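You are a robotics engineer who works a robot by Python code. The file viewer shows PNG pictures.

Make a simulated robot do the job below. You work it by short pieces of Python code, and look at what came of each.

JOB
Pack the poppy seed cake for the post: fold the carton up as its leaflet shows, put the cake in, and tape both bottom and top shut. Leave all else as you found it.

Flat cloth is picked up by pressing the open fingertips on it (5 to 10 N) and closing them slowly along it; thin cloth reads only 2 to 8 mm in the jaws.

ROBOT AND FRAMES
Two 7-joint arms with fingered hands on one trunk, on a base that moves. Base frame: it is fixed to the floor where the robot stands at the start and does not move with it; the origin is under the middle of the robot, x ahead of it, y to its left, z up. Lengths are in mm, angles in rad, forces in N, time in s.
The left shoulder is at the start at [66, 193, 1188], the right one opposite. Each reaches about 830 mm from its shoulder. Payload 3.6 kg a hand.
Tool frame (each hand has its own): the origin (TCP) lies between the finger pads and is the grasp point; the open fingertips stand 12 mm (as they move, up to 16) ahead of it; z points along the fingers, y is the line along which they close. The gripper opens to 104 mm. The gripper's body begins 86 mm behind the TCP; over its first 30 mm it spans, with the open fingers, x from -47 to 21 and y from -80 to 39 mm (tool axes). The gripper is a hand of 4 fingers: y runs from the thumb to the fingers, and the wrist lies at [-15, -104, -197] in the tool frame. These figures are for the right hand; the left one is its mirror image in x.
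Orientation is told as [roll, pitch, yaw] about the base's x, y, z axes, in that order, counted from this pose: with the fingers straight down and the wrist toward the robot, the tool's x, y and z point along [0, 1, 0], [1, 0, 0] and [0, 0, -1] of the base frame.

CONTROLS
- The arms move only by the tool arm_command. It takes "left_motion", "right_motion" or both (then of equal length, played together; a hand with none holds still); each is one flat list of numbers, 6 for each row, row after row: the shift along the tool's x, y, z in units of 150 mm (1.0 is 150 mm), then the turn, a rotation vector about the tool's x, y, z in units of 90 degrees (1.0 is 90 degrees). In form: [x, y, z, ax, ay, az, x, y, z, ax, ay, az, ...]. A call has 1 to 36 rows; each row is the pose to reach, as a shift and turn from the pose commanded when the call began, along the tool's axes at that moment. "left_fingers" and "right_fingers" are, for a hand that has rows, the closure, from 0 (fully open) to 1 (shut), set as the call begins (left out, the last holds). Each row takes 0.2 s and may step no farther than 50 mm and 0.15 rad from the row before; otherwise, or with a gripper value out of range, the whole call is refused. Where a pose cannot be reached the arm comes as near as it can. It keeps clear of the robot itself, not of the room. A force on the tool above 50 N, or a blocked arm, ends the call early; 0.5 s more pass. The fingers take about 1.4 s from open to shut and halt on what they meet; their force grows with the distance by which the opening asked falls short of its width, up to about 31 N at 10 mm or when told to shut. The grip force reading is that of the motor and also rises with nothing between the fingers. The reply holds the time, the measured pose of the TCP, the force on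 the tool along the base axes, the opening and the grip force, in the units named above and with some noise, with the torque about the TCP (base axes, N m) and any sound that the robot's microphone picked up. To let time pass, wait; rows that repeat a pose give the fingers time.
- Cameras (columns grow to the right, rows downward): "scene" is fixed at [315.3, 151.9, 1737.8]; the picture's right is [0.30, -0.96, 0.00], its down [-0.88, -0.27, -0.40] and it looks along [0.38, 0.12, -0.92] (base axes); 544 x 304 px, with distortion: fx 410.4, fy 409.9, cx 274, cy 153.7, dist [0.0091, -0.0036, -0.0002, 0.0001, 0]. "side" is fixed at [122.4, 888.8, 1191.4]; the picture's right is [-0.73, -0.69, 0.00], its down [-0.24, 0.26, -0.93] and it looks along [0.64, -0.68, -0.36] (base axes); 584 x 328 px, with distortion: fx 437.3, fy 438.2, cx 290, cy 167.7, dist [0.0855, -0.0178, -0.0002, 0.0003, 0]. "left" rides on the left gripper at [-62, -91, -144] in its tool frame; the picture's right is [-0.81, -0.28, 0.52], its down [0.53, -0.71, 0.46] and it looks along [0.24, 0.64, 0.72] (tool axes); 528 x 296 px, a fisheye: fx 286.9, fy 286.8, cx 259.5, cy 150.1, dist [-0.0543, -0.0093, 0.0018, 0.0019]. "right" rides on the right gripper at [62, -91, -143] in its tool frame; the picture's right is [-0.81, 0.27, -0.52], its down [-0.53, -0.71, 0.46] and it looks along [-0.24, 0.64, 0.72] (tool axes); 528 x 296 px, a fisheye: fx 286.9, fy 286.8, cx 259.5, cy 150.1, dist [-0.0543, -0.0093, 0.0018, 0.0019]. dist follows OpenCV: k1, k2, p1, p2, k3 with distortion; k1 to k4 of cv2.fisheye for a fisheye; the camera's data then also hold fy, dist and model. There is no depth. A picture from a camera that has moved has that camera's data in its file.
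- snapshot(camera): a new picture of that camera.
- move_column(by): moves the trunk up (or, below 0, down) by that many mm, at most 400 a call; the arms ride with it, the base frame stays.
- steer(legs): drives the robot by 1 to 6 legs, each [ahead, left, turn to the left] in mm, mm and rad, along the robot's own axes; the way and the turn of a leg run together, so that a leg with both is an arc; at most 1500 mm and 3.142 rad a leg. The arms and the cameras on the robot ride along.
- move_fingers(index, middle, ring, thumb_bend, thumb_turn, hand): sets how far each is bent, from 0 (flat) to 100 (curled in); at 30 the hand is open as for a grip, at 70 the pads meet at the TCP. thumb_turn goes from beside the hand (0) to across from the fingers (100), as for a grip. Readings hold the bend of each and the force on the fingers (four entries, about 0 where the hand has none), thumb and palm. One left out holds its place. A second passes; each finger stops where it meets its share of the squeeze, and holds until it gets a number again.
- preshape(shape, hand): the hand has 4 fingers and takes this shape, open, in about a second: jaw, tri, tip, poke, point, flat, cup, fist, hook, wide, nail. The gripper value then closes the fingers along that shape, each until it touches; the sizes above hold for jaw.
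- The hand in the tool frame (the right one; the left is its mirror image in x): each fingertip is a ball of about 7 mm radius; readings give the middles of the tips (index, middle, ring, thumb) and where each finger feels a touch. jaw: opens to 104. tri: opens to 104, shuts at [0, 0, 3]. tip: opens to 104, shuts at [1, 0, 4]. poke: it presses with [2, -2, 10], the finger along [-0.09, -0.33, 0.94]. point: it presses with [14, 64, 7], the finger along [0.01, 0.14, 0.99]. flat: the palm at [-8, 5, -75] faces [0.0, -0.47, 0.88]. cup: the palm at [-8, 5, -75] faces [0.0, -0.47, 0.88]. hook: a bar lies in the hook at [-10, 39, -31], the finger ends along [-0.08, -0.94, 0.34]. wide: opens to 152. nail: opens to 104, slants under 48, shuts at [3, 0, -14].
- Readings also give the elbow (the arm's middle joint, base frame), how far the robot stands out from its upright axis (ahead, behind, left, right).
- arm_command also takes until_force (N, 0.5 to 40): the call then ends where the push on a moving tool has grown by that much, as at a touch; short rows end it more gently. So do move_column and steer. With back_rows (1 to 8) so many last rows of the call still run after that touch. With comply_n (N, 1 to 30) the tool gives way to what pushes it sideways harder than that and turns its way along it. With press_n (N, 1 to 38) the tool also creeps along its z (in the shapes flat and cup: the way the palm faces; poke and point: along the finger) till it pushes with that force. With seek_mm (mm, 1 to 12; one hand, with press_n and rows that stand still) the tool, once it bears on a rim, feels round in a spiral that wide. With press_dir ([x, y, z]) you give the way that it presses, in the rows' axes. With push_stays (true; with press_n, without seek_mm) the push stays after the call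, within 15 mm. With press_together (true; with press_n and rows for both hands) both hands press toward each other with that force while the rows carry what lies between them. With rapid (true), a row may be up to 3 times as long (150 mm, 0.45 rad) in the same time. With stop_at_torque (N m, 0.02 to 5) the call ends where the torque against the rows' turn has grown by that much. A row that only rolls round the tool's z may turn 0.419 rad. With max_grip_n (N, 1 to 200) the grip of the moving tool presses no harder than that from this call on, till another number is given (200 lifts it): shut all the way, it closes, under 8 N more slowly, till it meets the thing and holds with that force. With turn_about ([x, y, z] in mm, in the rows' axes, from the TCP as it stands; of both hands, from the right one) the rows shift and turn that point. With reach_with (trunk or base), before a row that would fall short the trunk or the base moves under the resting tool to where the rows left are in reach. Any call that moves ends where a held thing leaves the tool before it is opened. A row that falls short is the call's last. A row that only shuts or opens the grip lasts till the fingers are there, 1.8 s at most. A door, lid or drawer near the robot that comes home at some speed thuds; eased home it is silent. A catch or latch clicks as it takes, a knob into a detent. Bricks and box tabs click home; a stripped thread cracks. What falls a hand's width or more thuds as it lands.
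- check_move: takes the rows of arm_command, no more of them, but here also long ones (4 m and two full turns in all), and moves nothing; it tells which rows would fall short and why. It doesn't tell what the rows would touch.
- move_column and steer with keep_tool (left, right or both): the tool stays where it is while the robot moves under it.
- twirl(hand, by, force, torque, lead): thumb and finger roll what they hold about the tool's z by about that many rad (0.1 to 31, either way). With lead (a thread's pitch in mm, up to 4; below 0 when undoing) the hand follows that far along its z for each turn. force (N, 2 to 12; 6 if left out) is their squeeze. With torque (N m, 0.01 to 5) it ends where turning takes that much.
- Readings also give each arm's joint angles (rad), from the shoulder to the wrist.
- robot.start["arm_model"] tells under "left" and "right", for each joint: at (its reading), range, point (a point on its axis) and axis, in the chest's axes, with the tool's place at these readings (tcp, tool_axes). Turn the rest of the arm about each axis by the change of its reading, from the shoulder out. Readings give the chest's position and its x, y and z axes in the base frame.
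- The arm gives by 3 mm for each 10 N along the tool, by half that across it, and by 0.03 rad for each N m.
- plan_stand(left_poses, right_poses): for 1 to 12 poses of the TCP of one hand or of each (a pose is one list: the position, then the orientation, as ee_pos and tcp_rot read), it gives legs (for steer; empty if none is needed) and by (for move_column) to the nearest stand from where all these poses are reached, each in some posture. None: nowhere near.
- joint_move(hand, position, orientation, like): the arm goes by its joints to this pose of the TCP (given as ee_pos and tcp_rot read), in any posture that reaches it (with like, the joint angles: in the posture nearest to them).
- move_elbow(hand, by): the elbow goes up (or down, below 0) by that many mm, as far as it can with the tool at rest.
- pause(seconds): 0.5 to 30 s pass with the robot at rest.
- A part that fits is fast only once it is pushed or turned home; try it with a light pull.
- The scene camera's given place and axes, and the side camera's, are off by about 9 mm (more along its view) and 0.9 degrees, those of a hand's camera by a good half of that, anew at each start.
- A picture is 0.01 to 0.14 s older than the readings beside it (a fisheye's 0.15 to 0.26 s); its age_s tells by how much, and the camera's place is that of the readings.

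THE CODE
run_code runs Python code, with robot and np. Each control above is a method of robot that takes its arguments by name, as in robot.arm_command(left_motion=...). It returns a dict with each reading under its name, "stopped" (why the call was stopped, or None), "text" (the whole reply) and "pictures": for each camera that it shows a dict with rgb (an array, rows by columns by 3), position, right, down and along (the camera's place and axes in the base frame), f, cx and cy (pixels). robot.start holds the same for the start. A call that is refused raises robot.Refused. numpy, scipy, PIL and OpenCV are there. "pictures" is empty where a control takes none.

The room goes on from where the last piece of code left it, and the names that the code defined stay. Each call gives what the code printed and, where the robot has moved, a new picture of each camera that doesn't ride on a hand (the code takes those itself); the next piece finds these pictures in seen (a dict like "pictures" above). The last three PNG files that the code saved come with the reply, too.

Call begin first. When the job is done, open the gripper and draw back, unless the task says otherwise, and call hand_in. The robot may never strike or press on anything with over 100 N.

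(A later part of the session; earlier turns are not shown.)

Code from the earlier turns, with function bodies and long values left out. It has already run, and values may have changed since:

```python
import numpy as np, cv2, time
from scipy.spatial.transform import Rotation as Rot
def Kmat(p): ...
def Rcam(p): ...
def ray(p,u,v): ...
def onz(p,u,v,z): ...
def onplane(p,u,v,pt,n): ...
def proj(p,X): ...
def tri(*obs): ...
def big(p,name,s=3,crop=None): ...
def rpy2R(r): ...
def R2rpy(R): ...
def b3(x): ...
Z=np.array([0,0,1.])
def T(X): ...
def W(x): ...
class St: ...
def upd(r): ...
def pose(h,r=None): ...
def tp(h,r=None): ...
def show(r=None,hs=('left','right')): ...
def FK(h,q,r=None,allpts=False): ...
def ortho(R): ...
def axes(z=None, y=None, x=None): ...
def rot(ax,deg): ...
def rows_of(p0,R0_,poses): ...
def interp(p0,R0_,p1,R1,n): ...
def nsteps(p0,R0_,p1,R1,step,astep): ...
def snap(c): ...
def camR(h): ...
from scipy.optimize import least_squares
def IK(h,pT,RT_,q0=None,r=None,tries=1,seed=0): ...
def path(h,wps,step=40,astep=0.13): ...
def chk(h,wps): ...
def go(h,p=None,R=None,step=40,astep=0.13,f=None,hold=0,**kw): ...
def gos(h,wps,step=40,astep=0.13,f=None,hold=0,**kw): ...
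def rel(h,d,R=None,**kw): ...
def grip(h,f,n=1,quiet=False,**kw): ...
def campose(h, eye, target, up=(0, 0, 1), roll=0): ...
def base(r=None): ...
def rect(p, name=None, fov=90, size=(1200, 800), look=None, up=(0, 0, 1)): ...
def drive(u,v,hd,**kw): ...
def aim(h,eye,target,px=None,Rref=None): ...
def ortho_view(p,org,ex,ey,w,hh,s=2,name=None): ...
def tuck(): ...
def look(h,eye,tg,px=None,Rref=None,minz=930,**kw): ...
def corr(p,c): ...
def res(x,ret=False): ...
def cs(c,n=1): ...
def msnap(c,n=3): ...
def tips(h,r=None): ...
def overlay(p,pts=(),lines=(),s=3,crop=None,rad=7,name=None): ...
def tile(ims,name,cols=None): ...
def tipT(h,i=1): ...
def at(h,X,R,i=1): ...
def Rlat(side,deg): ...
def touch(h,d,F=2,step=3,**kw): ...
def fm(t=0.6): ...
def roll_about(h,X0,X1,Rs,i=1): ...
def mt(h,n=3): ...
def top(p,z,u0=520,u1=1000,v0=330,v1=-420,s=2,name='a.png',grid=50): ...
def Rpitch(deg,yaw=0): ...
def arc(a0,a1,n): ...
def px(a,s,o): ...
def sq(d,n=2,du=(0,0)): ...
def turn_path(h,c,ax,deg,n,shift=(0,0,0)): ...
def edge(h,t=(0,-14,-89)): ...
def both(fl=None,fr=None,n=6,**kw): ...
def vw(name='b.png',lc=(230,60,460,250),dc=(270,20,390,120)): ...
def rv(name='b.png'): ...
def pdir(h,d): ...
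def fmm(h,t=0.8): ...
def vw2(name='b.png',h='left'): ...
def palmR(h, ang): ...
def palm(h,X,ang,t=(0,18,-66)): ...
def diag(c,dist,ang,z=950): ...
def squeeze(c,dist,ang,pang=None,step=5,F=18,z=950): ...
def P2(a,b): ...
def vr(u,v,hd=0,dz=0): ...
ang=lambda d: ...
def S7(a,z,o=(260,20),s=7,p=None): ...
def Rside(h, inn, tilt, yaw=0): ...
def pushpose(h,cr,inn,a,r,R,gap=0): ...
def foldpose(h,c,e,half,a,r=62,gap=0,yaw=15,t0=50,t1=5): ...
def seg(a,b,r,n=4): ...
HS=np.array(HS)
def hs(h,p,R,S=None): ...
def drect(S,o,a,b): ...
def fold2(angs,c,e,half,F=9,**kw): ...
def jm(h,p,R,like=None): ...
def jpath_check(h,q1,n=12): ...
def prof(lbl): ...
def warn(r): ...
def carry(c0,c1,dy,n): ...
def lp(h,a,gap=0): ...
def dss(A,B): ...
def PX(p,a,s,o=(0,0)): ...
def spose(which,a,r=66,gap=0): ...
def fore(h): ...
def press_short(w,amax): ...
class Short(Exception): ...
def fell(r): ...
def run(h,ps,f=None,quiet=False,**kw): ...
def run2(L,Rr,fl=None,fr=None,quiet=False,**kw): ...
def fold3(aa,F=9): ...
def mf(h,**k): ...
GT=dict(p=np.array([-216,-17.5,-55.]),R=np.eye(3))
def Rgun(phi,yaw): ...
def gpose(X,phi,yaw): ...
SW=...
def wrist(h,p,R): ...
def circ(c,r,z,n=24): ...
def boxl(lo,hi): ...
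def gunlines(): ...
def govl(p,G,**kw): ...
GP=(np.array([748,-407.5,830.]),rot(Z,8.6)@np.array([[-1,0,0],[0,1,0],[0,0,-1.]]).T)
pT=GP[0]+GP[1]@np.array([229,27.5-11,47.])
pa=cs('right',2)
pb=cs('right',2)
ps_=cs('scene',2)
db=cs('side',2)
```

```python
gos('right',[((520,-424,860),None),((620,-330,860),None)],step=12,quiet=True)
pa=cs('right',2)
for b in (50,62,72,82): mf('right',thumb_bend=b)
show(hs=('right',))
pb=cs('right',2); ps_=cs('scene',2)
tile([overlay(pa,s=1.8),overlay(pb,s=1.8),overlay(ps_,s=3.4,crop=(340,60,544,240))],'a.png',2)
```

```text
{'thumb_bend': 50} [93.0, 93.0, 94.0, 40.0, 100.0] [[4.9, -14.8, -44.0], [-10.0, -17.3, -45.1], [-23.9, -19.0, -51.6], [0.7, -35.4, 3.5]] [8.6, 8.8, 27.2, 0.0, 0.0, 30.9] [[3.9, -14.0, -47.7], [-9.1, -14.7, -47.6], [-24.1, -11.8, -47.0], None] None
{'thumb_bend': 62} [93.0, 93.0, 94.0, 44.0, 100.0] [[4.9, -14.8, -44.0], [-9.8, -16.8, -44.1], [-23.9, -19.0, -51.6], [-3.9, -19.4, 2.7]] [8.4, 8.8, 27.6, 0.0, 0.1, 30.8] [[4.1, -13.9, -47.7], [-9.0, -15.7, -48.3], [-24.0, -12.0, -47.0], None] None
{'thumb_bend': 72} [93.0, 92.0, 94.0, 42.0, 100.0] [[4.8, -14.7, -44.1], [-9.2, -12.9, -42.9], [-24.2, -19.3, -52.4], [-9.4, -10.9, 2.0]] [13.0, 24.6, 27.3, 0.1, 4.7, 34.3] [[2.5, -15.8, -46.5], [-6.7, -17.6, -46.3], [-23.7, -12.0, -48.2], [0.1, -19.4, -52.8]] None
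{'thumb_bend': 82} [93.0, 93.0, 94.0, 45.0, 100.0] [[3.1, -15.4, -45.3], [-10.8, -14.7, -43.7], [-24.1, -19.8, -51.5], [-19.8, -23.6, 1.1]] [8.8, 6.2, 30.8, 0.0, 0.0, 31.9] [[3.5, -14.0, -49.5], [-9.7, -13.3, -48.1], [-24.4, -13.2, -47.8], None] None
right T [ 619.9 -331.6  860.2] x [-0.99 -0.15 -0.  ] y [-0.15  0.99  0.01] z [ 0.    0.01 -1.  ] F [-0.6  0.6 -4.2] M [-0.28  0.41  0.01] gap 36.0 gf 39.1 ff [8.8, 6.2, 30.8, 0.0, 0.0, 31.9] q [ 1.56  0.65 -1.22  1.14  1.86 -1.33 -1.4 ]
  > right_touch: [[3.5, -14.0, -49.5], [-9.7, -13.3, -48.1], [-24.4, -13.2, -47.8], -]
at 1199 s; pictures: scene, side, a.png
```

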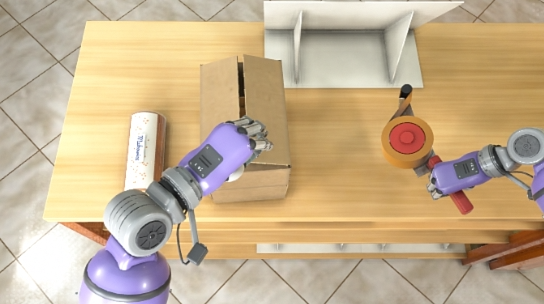

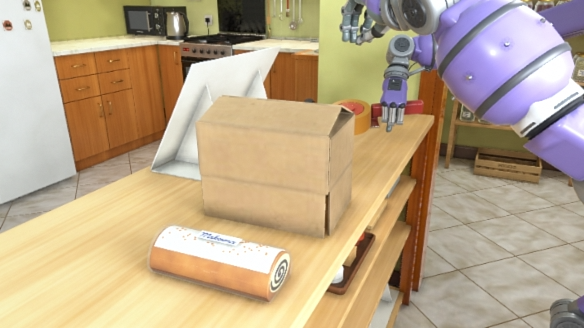

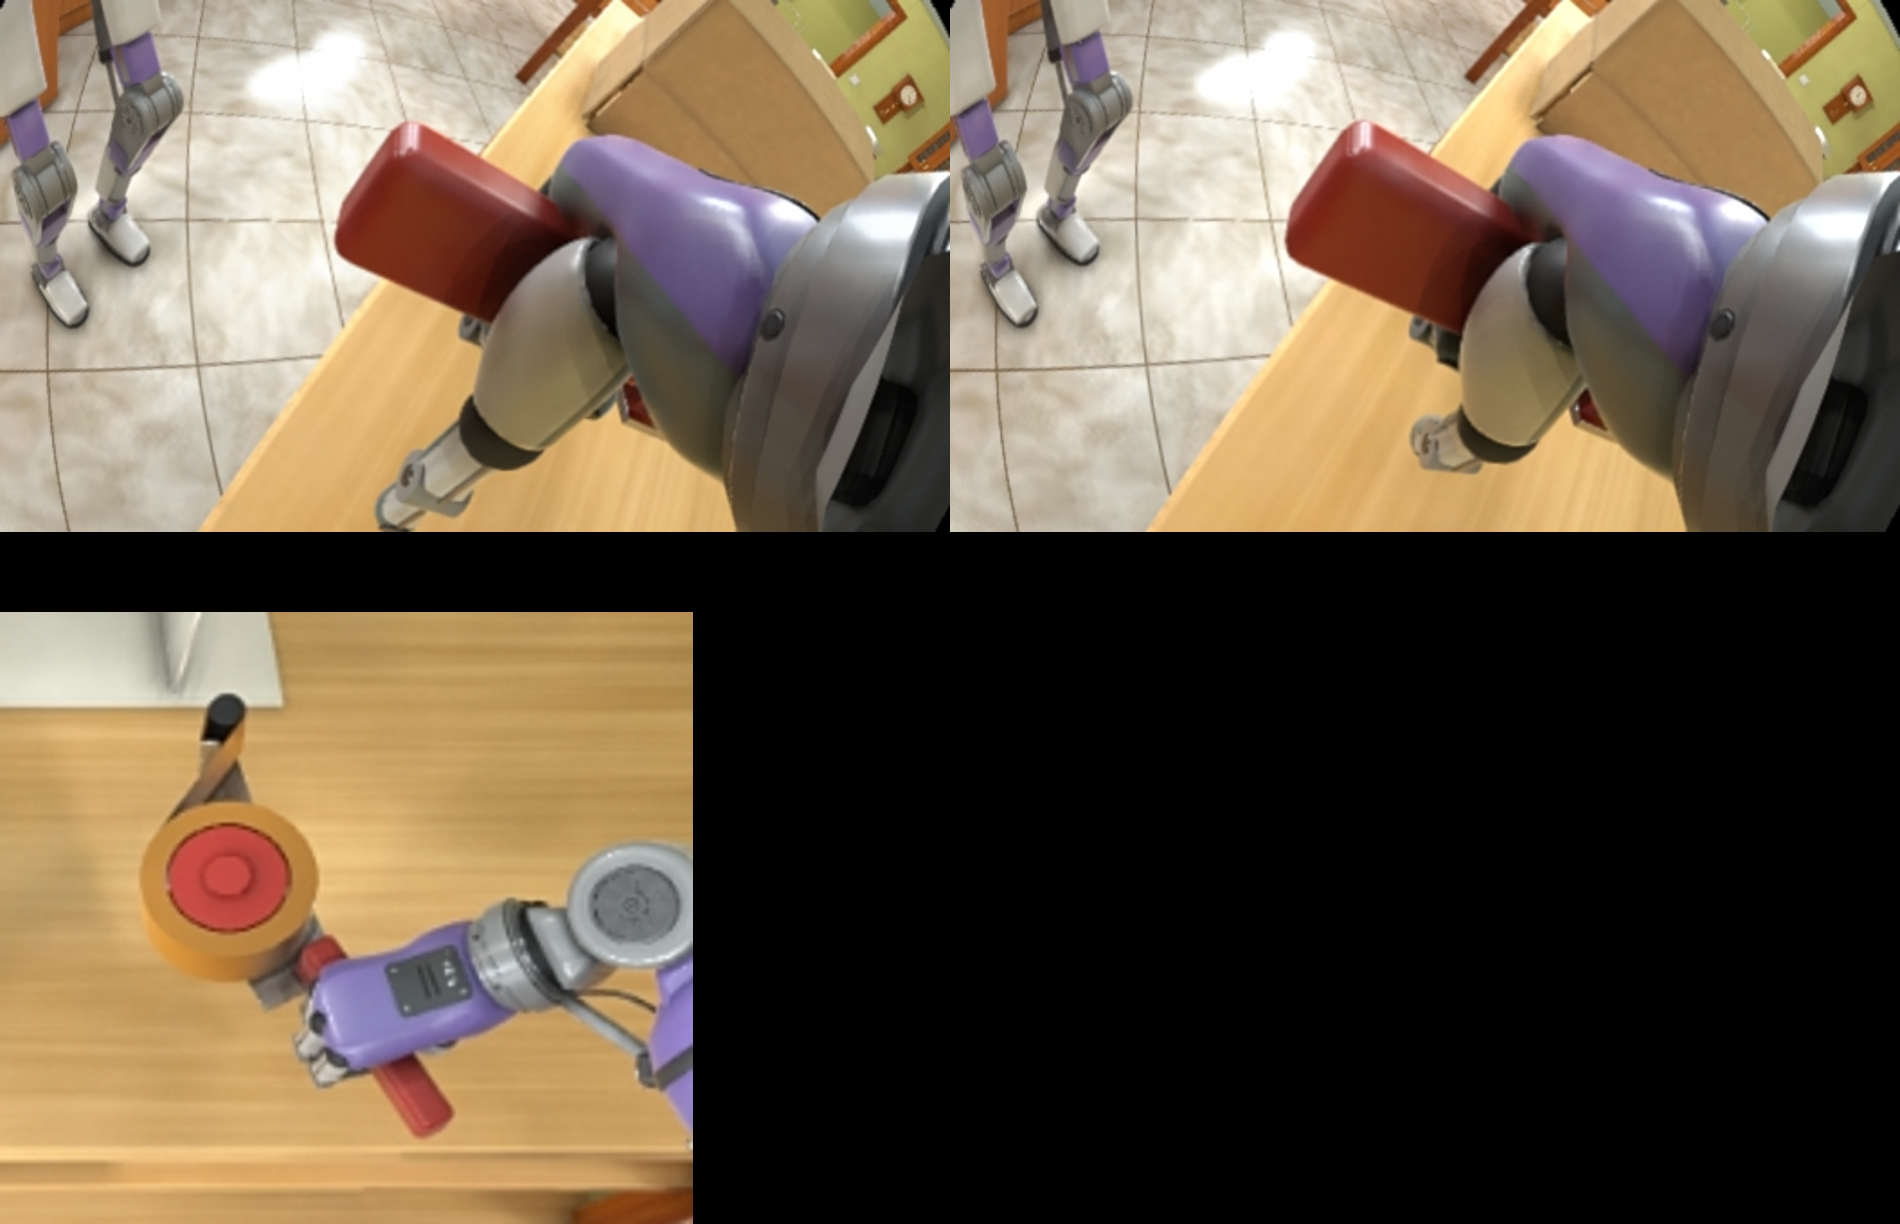

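```python
mf('right',thumb_bend=55); mf('right',thumb_bend=66); mf('right',index=100,middle=100)
def fitgun(obs,G0,w=0.02):
    # obs: list of (picture, tool pose, gun point, (col,row))
    def f(x):
        R=G0['R']@Rot.from_rotvec(x[3:]).as_matrix(); c=np.array([215,27,0.]); p=G0['p']+G0['R']@c+x[:3]-R@c; o=[]
        for pic,(P,Rt),g,uv in obs:
            X=P+Rt@(p+R@np.array(g,float)); o+=list((proj(pic,W(X))[0]-uv)*np.linalg.norm(W(X)-pic['position'])/pic['f']/(1.5 if pic['model']!='fisheye' else 1))
        return np.r_[o,w*x[:3]*5,w*x[3:]*100]
    s=least_squares(f,np.zeros(6)); x=s.x; R=G0['R']@Rot.from_rotvec(x[3:]).as_matrix(); c=np.array([215,27,0.])
    print('res',s.fun[:-6].round(1)); G=dict(p=G0['p']+G0['R']@c+x[:3]-R@c,R=R); print(G['p'].round(1),Rot.from_matrix(R).as_euler('zyx',degrees=True).round(1),'grip',(G['p']+R@c).round(1)); return G
def gnow(): 
    P,R=tp('right'); return (P+R@GT['p'],R@GT['R'])
R0g=rot(Z,-21)@rot([1,0,0],17); G0=dict(R=R0g,p=np.array([-12,0,-58.])-R0g@np.array([217,27,0.]))
uv=lambda a,s,o:np.array([o[0]+(a[0]+.5)/s-.5,o[1]+(a[1]+.5)/s-.5])
TP=tp('right')
GT=fitgun([(ps_,TP,(104,55,-31),uv((228,875-612),3.4,(340,60))),(ps_,TP,(0,0,-26),uv((227,710-612),3.4,(340,60))),(ps_,TP,(295,27.5,-10),uv((440,1125-612),3.4,(340,60))),(pb,TP,(293,19,-15),uv((1360-950,128),1.8,(0,0))),(pb,TP,(293,19,15),uv((1293-950,247),1.8,(0,0)))],G0,w=0.05)
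G=gnow(); tile([govl(pb,G,s=1.8),govl(ps_,G,s=3.4,crop=(340,60,544,240)),govl(cs('side'),G,s=7,crop=(320,80,450,155))],'a.png',2)
print('COM',(G[0]+G[1]@[121,52,5]-TP[0]).round())
```

```text
{'thumb_bend': 55} [93.0, 93.0, 94.0, 45.0, 100.0] [[3.1, -15.4, -45.3], [-10.8, -14.7, -43.7], [-24.1, -19.8, -51.5], [-23.0, -23.2, -1.7]] [8.8, 6.1, 30.9, 0.0, 0.0, 31.9] [[3.0, -14.3, -48.9], [-9.5, -13.8, -49.2], [-24.1, -13.0, -47.6], None] None
{'thumb_bend': 66} [93.0, 93.0, 94.0, 43.0, 100.0] [[3.1, -15.4, -45.3], [-8.8, -14.0, -44.7], [-24.1, -19.8, -51.5], [-22.3, -12.3, -1.0]] [9.0, 16.2, 29.7, 0.0, 0.3, 33.1] [[3.6, -14.4, -48.3], [-9.7, -17.4, -47.3], [-24.3, -13.0, -47.8], [3.2, -16.5, -66.0]] None
{'index': 100, 'middle': 100} [93.0, 93.0, 94.0, 66.0, 100.0] [[5.0, -13.1, -45.1], [-9.5, -12.5, -45.6], [-24.1, -19.8, -51.5], [-18.7, -6.1, -4.5]] [9.9, 29.4, 28.1, 0.0, 0.5, 41.3] [[5.1, -13.5, -48.8], [-10.3, -15.3, -47.0], [-23.9, -12.2, -48.5], [-3.9, -19.3, -63.1]] None
res [-0.3 -0.4 -0.1  0.1 -0.2  0.9  1.2  0.7 -1.3 -0.2]
[-231.3   19.4  -52.5] [-13.5   0.9  25. ] grip [-16.   -1.  -65.6]
COM [94. 53. 41.]
at 1202 s; pictures: scene, side, a.png
```

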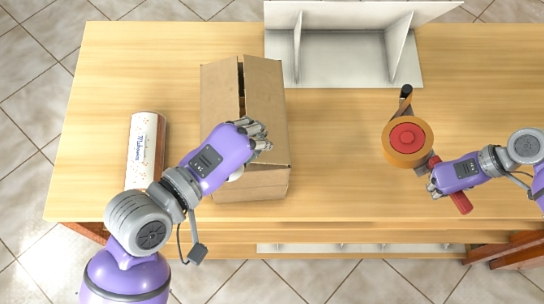

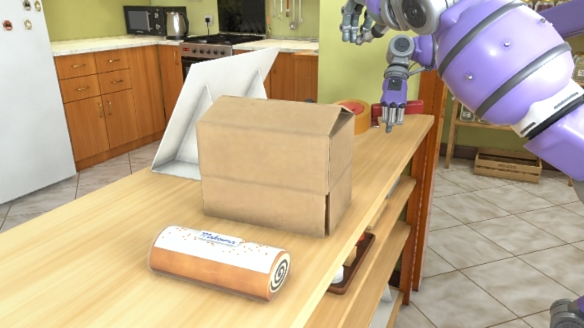

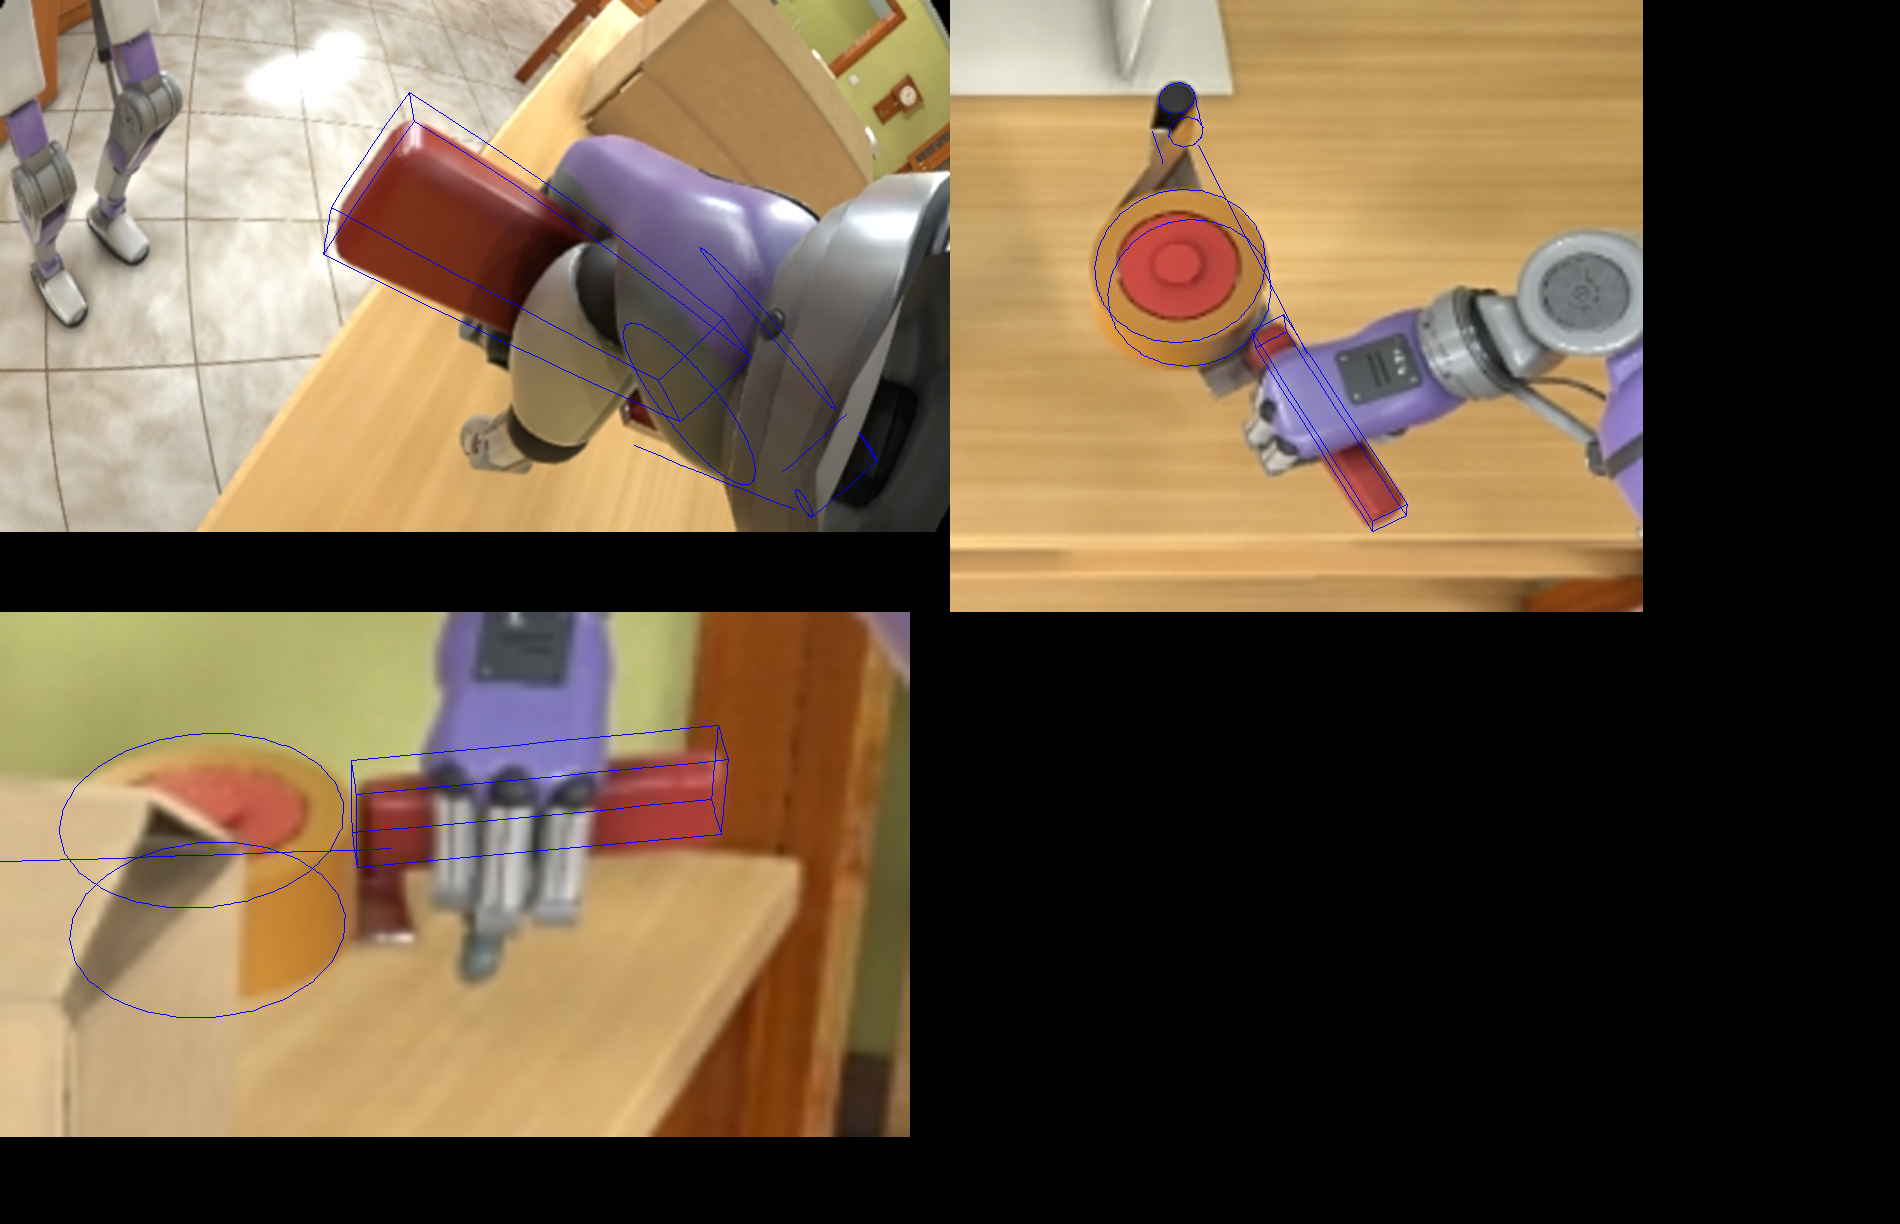

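```python
WR=np.array([wrist('right',*gpose(X,f,4.5)) for X,f in SW]); print(WR.round())
w1=(np.array([620,-320,1020.]),tp('right')[1]); w2=gpose((720,-240,1060),60,0); print(w2[0].round(),chk('right',[w1,w2]))
gos('right',[w1,w2],step=20,astep=0.08); print(fore('right')[[0,-1]].round())
drive(100,90,0); show(); print(gnow()[0])
ps_=cs('scene',2); G=gnow(); govl(ps_,G,s=3,name='a.png')
```

```text
[[ 795.   20. 1191.]
 [ 781.   19. 1246.]
 [ 739.   16. 1242.]
 [ 544.    1. 1180.]
 [ 366.  -13. 1082.]
 [ 351.  -14. 1012.]
 [ 418.   -9. 1132.]]
[ 659. -181. 1282.] ['every row is in reach']
right T [ 659.6 -180.6 1280.2] x [-0.28  0.02  0.96] y [ 0.87 -0.42  0.27] z [0.41 0.91 0.1 ] F [-0.2 -0.7 -3.9] M [0.26 0.17 0.01] gap 33.0 gf 46.0 ff [9.9, 24.6, 20.2, 0.0, 0.0, 37.3] q [ 2.06  0.84 -1.54  2.06  2.87  0.73  0.06]
  > right_touch: [[5.3, -12.4, -49.5], [-9.9, -14.8, -47.9], [-24.2, -14.1, -49.9], -]
[[ 494. -316. 1218.   52.]
 [ 367. -578. 1204.   60.]]
base (array([101.396,  87.986]), 0.00029999999999996696) None
left T [ 641.9  308.5 1129.2] x [0.71 0.71 0.  ] y [ 0.49 -0.5   0.71] z [ 0.5  -0.51 -0.7 ] F [0.7 0.8 0.5] M [0.   0.01 0.03] gap 0.2 gf 12.7 ff [0.0, 0.0, 0.0, 0.0, 0.1, 0.0] q [ 0.86  0.86  0.08  1.96  1.63 -0.93 -0.44]
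right T [ 688.1   76.3 1280.1] x [-0.28  0.02  0.96] y [ 0.87 -0.42  0.26] z [0.41 0.91 0.1 ] F [ 0.5  0.3 -4.9] M [0.25 0.13 0.  ] gap 33.0 gf 45.7 ff [9.9, 24.6, 20.2, 0.1, 0.0, 37.1] q [ 2.06  0.84 -1.54  2.06  2.88  0.73  0.06]
  > right_touch: [[4.8, -11.8, -49.3], [-9.1, -14.1, -47.7], [-23.6, -14.3, -49.5], -]
[ 748.546   16.106 1057.904]
at 1213 s; pictures: scene, side, a.png
```

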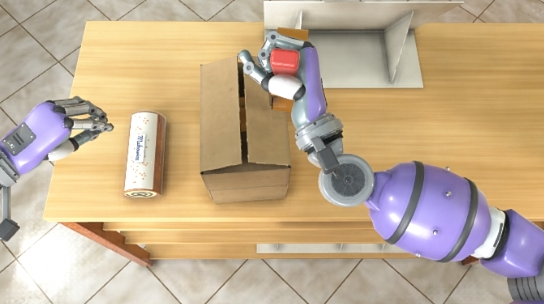

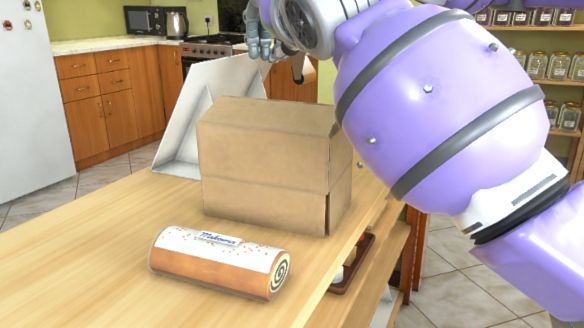

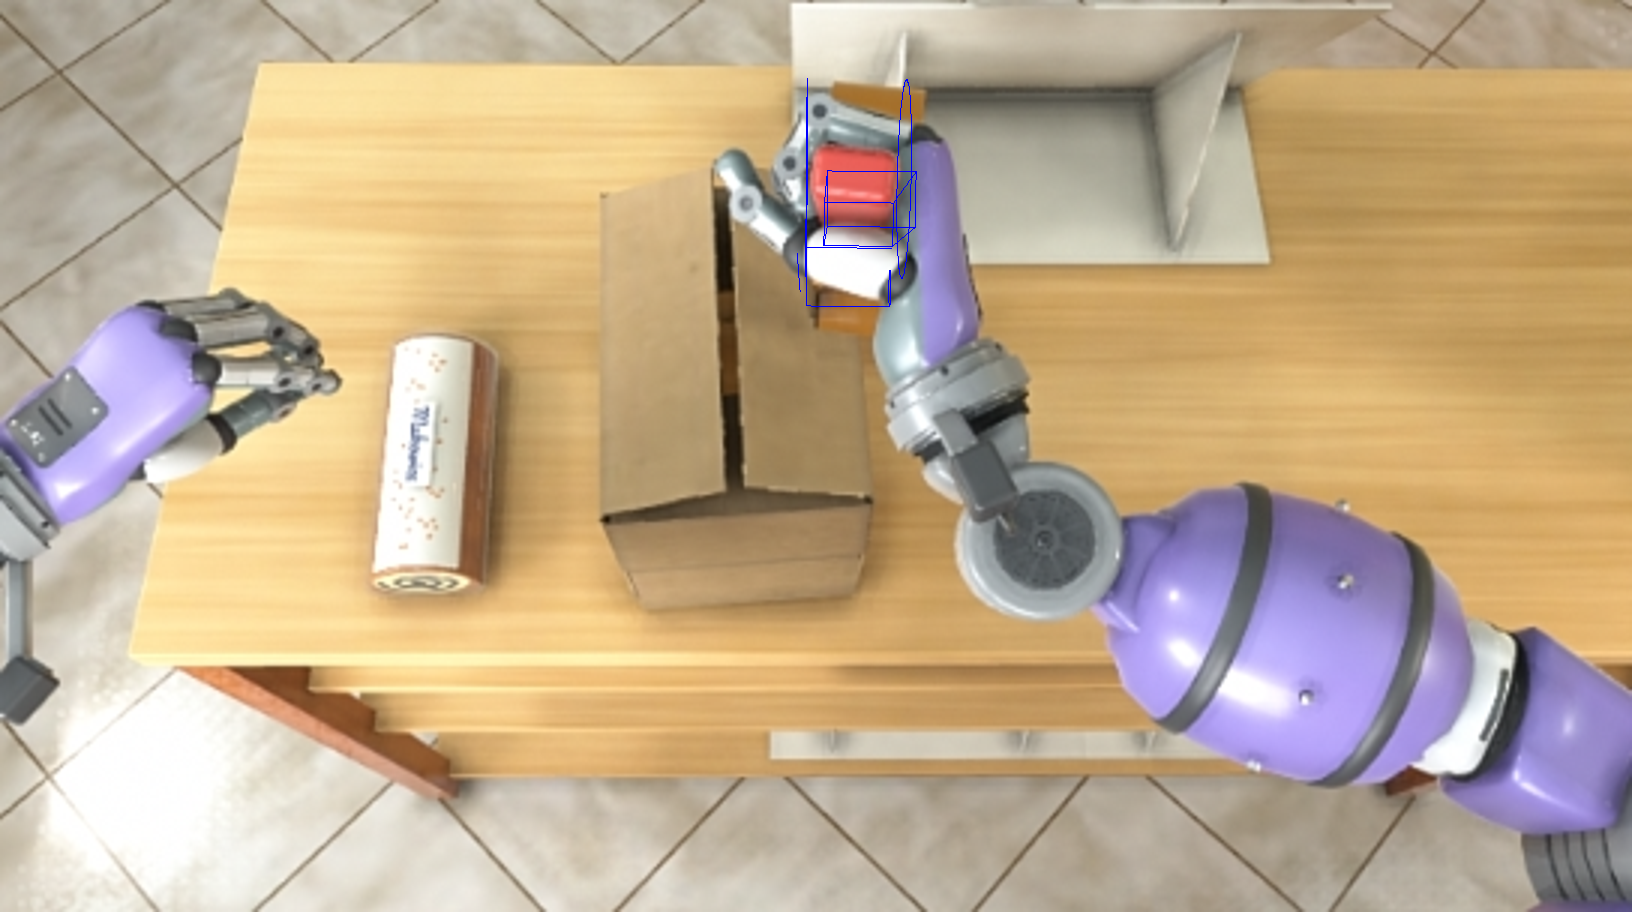

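```python
upd(robot.move_elbow(hand='right',by=-220)); show(hs=('right',))
p,R=gpose((760,-110,960),60,0); print(chk('right',[(gpose((760,-110,1060),60,0)),(p,R)]))
gos('right',[gpose((760,-110,1060),60,0),(p,R)],step=20); print(fore('right')[[0,-1]].round())
pl,Rl=aim('left',(640,190,1130),(740,-110,1040),px=(400,170),Rref=Rpitch(45,-60)); print(pl.round(),Rl[:,2].round(2),chk('left',[(pl,Rl)]),(hs('left',pl,Rl)[:,2]-HS[:,3]).min())
```

```text
right T [ 688.2   75.2 1280.1] x [-0.28  0.02  0.96] y [ 0.87 -0.42  0.26] z [0.41 0.91 0.1 ] F [-0.   0.2 -4.5] M [0.27 0.13 0.  ] gap 33.0 gf 46.3 ff [9.8, 24.4, 20.3, 0.1, 0.0, 37.1] q [ 2.06  0.85 -1.54  2.06  2.88  0.73  0.06]
  > right_touch: [[4.9, -11.9, -49.7], [-10.5, -14.8, -47.0], [-23.6, -13.7, -50.1], -]
['every row is in reach']
right T [ 699.4  -50.5 1182.7] x [-0.29  0.01  0.96] y [ 0.87 -0.42  0.26] z [0.41 0.91 0.11] F [ 1.   0.6 -4.1] M [0.28 0.14 0.01] gap 32.9 gf 44.0 ff [9.8, 23.4, 19.9, 0.0, 0.0, 35.3] q [ 1.59  1.13 -1.29  1.96  2.17  0.42  0.58]
  > right_touch: [[5.6, -11.7, -48.4], [-10.2, -15.4, -46.8], [-24.2, -13.8, -49.9], -]
[[ 533. -186. 1120.   52.]
 [ 312. -375. 1137.   60.]]
[ 772.   68. 1107.] [ 0.34 -0.7  -0.63] ['every row is in reach'] 1090.1603044724552
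at 1217 s; pictures: scene, side
```

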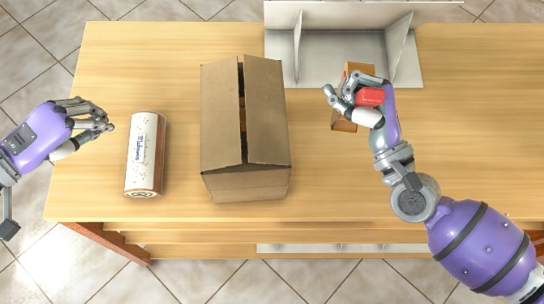

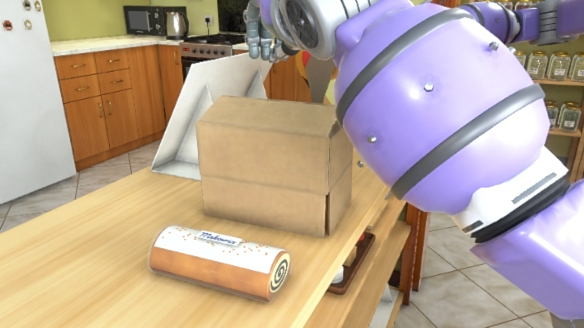

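```python
upd(robot.move_elbow(hand='right',by=-140)); go('left',pl,Rl,quiet=True); show()
pL=cs('left',3); ps_=cs('scene',3); pd_=cs('side',3); pr1=cs('right',2); TP=tp('right'); G=gnow()
govl(pL,G,s=3.5,name='a.png'); tile([govl(ps_,G,s=7,crop=(300,50,430,160)),govl(pr1,G,s=3,crop=(120,20,420,276))],'b.png')
```

```text
left T [ 772.7   66.9 1106.2] x [ 0.89  0.46 -0.03] y [ 0.31 -0.55  0.77] z [ 0.33 -0.7  -0.63] F [ 0.1  0.6 -0.9] M [ 0.    0.01 -0.01] gap 0.2 gf 12.0 ff [0.0, 0.0, 0.0, 0.1, 0.1, 0.0] q [ 1.39  0.24 -0.4   1.25  1.6  -0.91 -0.85]
right T [ 700.8  -50.5 1181.6] x [-0.29  0.01  0.96] y [ 0.87 -0.42  0.26] z [0.41 0.91 0.11] F [ 0.4 -0.2 -4.5] M [0.24 0.19 0.04] gap 33.3 gf 42.5 ff [9.6, 22.7, 19.0, 0.0, 0.0, 33.8] q [ 1.1   0.95 -0.63  1.96  2.84  0.2  -0.32]
  > right_touch: [[4.6, -11.8, -49.0], [-9.7, -15.3, -46.9], [-24.1, -14.4, -50.6], -]
at 1221 s; pictures: scene, side, a.png, b.png
```

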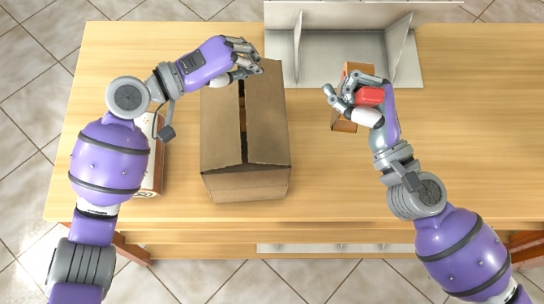

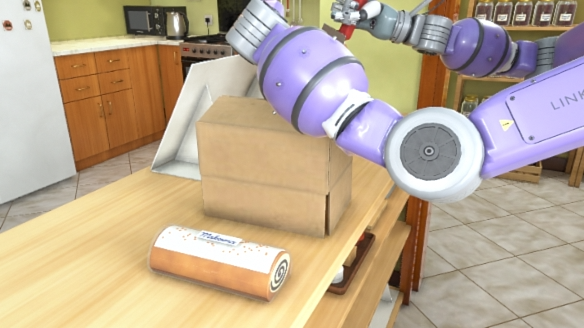

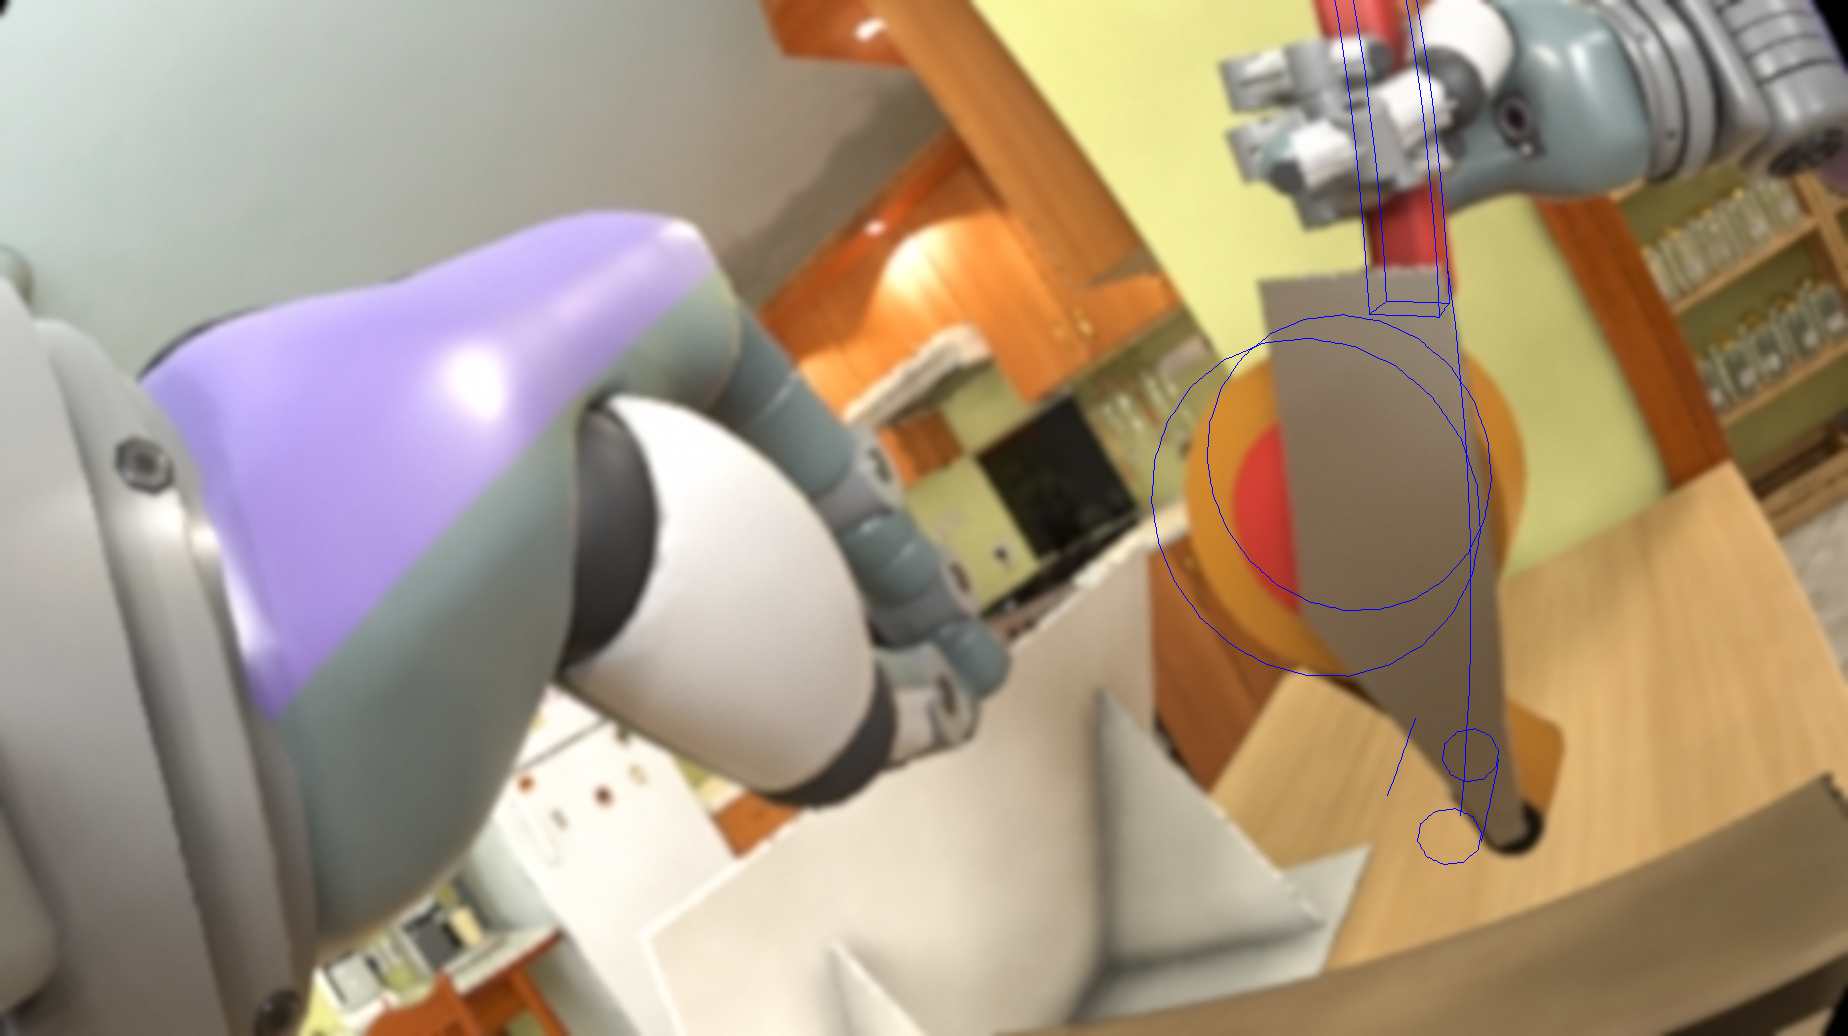

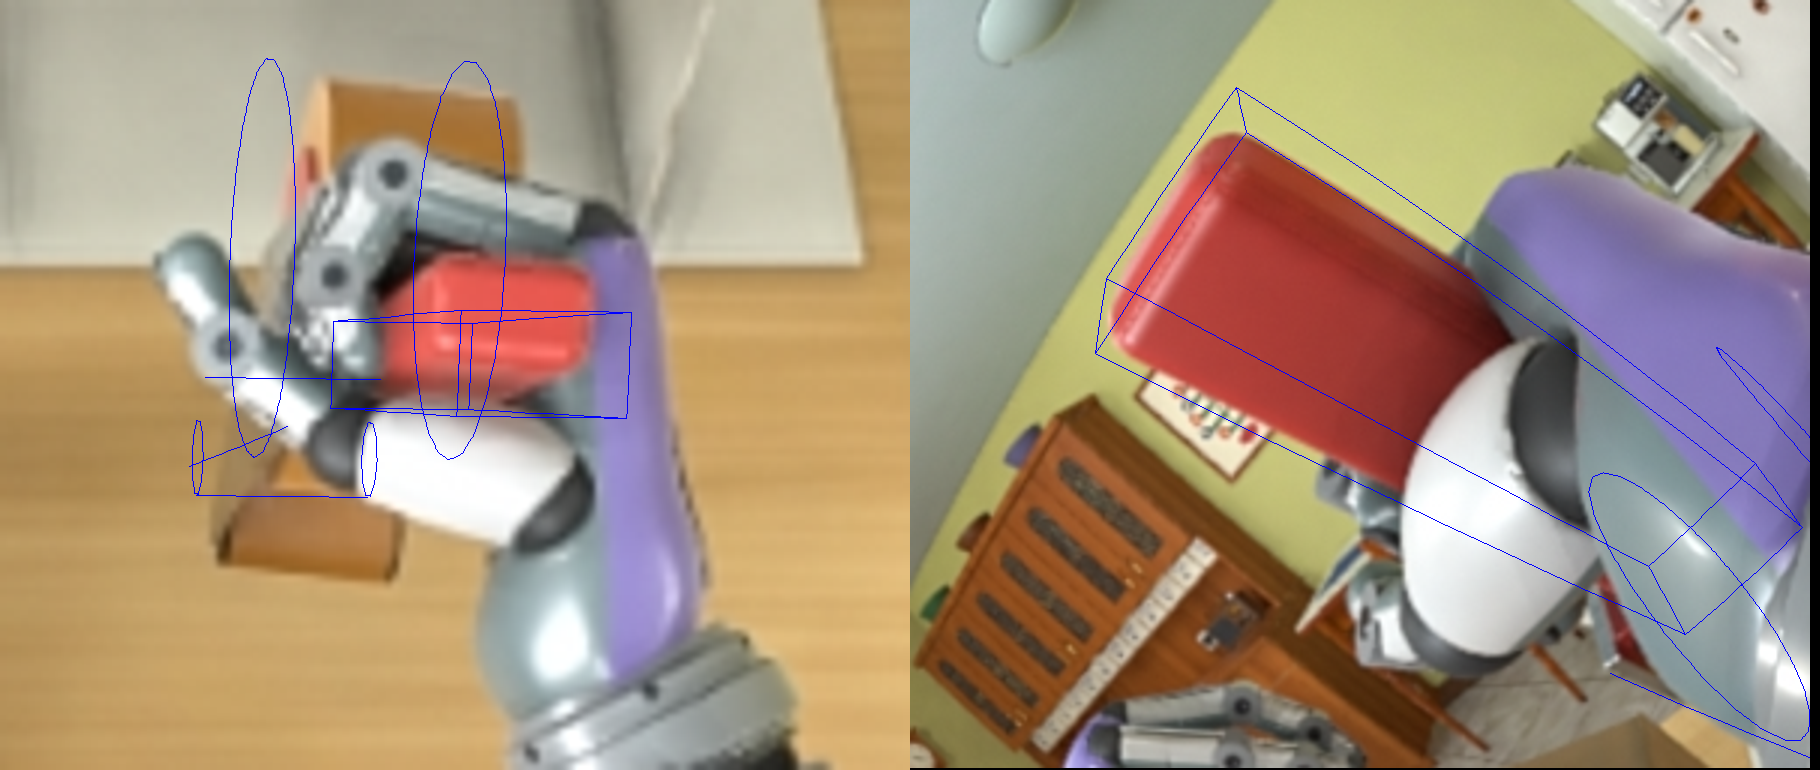

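```python
so=(300,50)
obs=[(pL,TP,(0,0,27),uv((1512,826),3.5,(0,0))),(pL,TP,(185,13,29),uv((1450,268),3.5,(0,0))),(pL,TP,(185,57,29),uv((1258,283),3.5,(0,0))),
 (ps_,TP,(0,0,26),uv((226,528),7,so)),(ps_,TP,(0,0,-26),uv((400,543),7,so)),(ps_,TP,(295,27.5,0),uv((513,302),7,so)),
 (pr1,TP,(293,19,-14),uv((1237-910,172),3,(120,20))),(pr1,TP,(293,19,14),uv((1125-910,328),3,(120,20)))]
GT=fitgun(obs,GT,w=0.01); G=gnow()
tile([govl(pL,G,s=3,crop=(300,0,500,270)),govl(ps_,G,s=6,crop=(310,50,410,160)),govl(pr1,G,s=2.4,crop=(120,20,380,276))],'b.png')
print(T(pL['position']))
```

```text
res [-0.4  2.4 -4.4 -2.8  7.5 -1.9  0.7  0.1  0.4 -1.3 -1.5 -3.4 -0.6  1.   2.3  0.6]
[-236.5    4.   -71.1] [-5.9 -2.6 22.3] grip [-20.1   4.9 -60.3]
[ 651.08   188.811 1124.954]
at 1221 s; pictures: b.png
```

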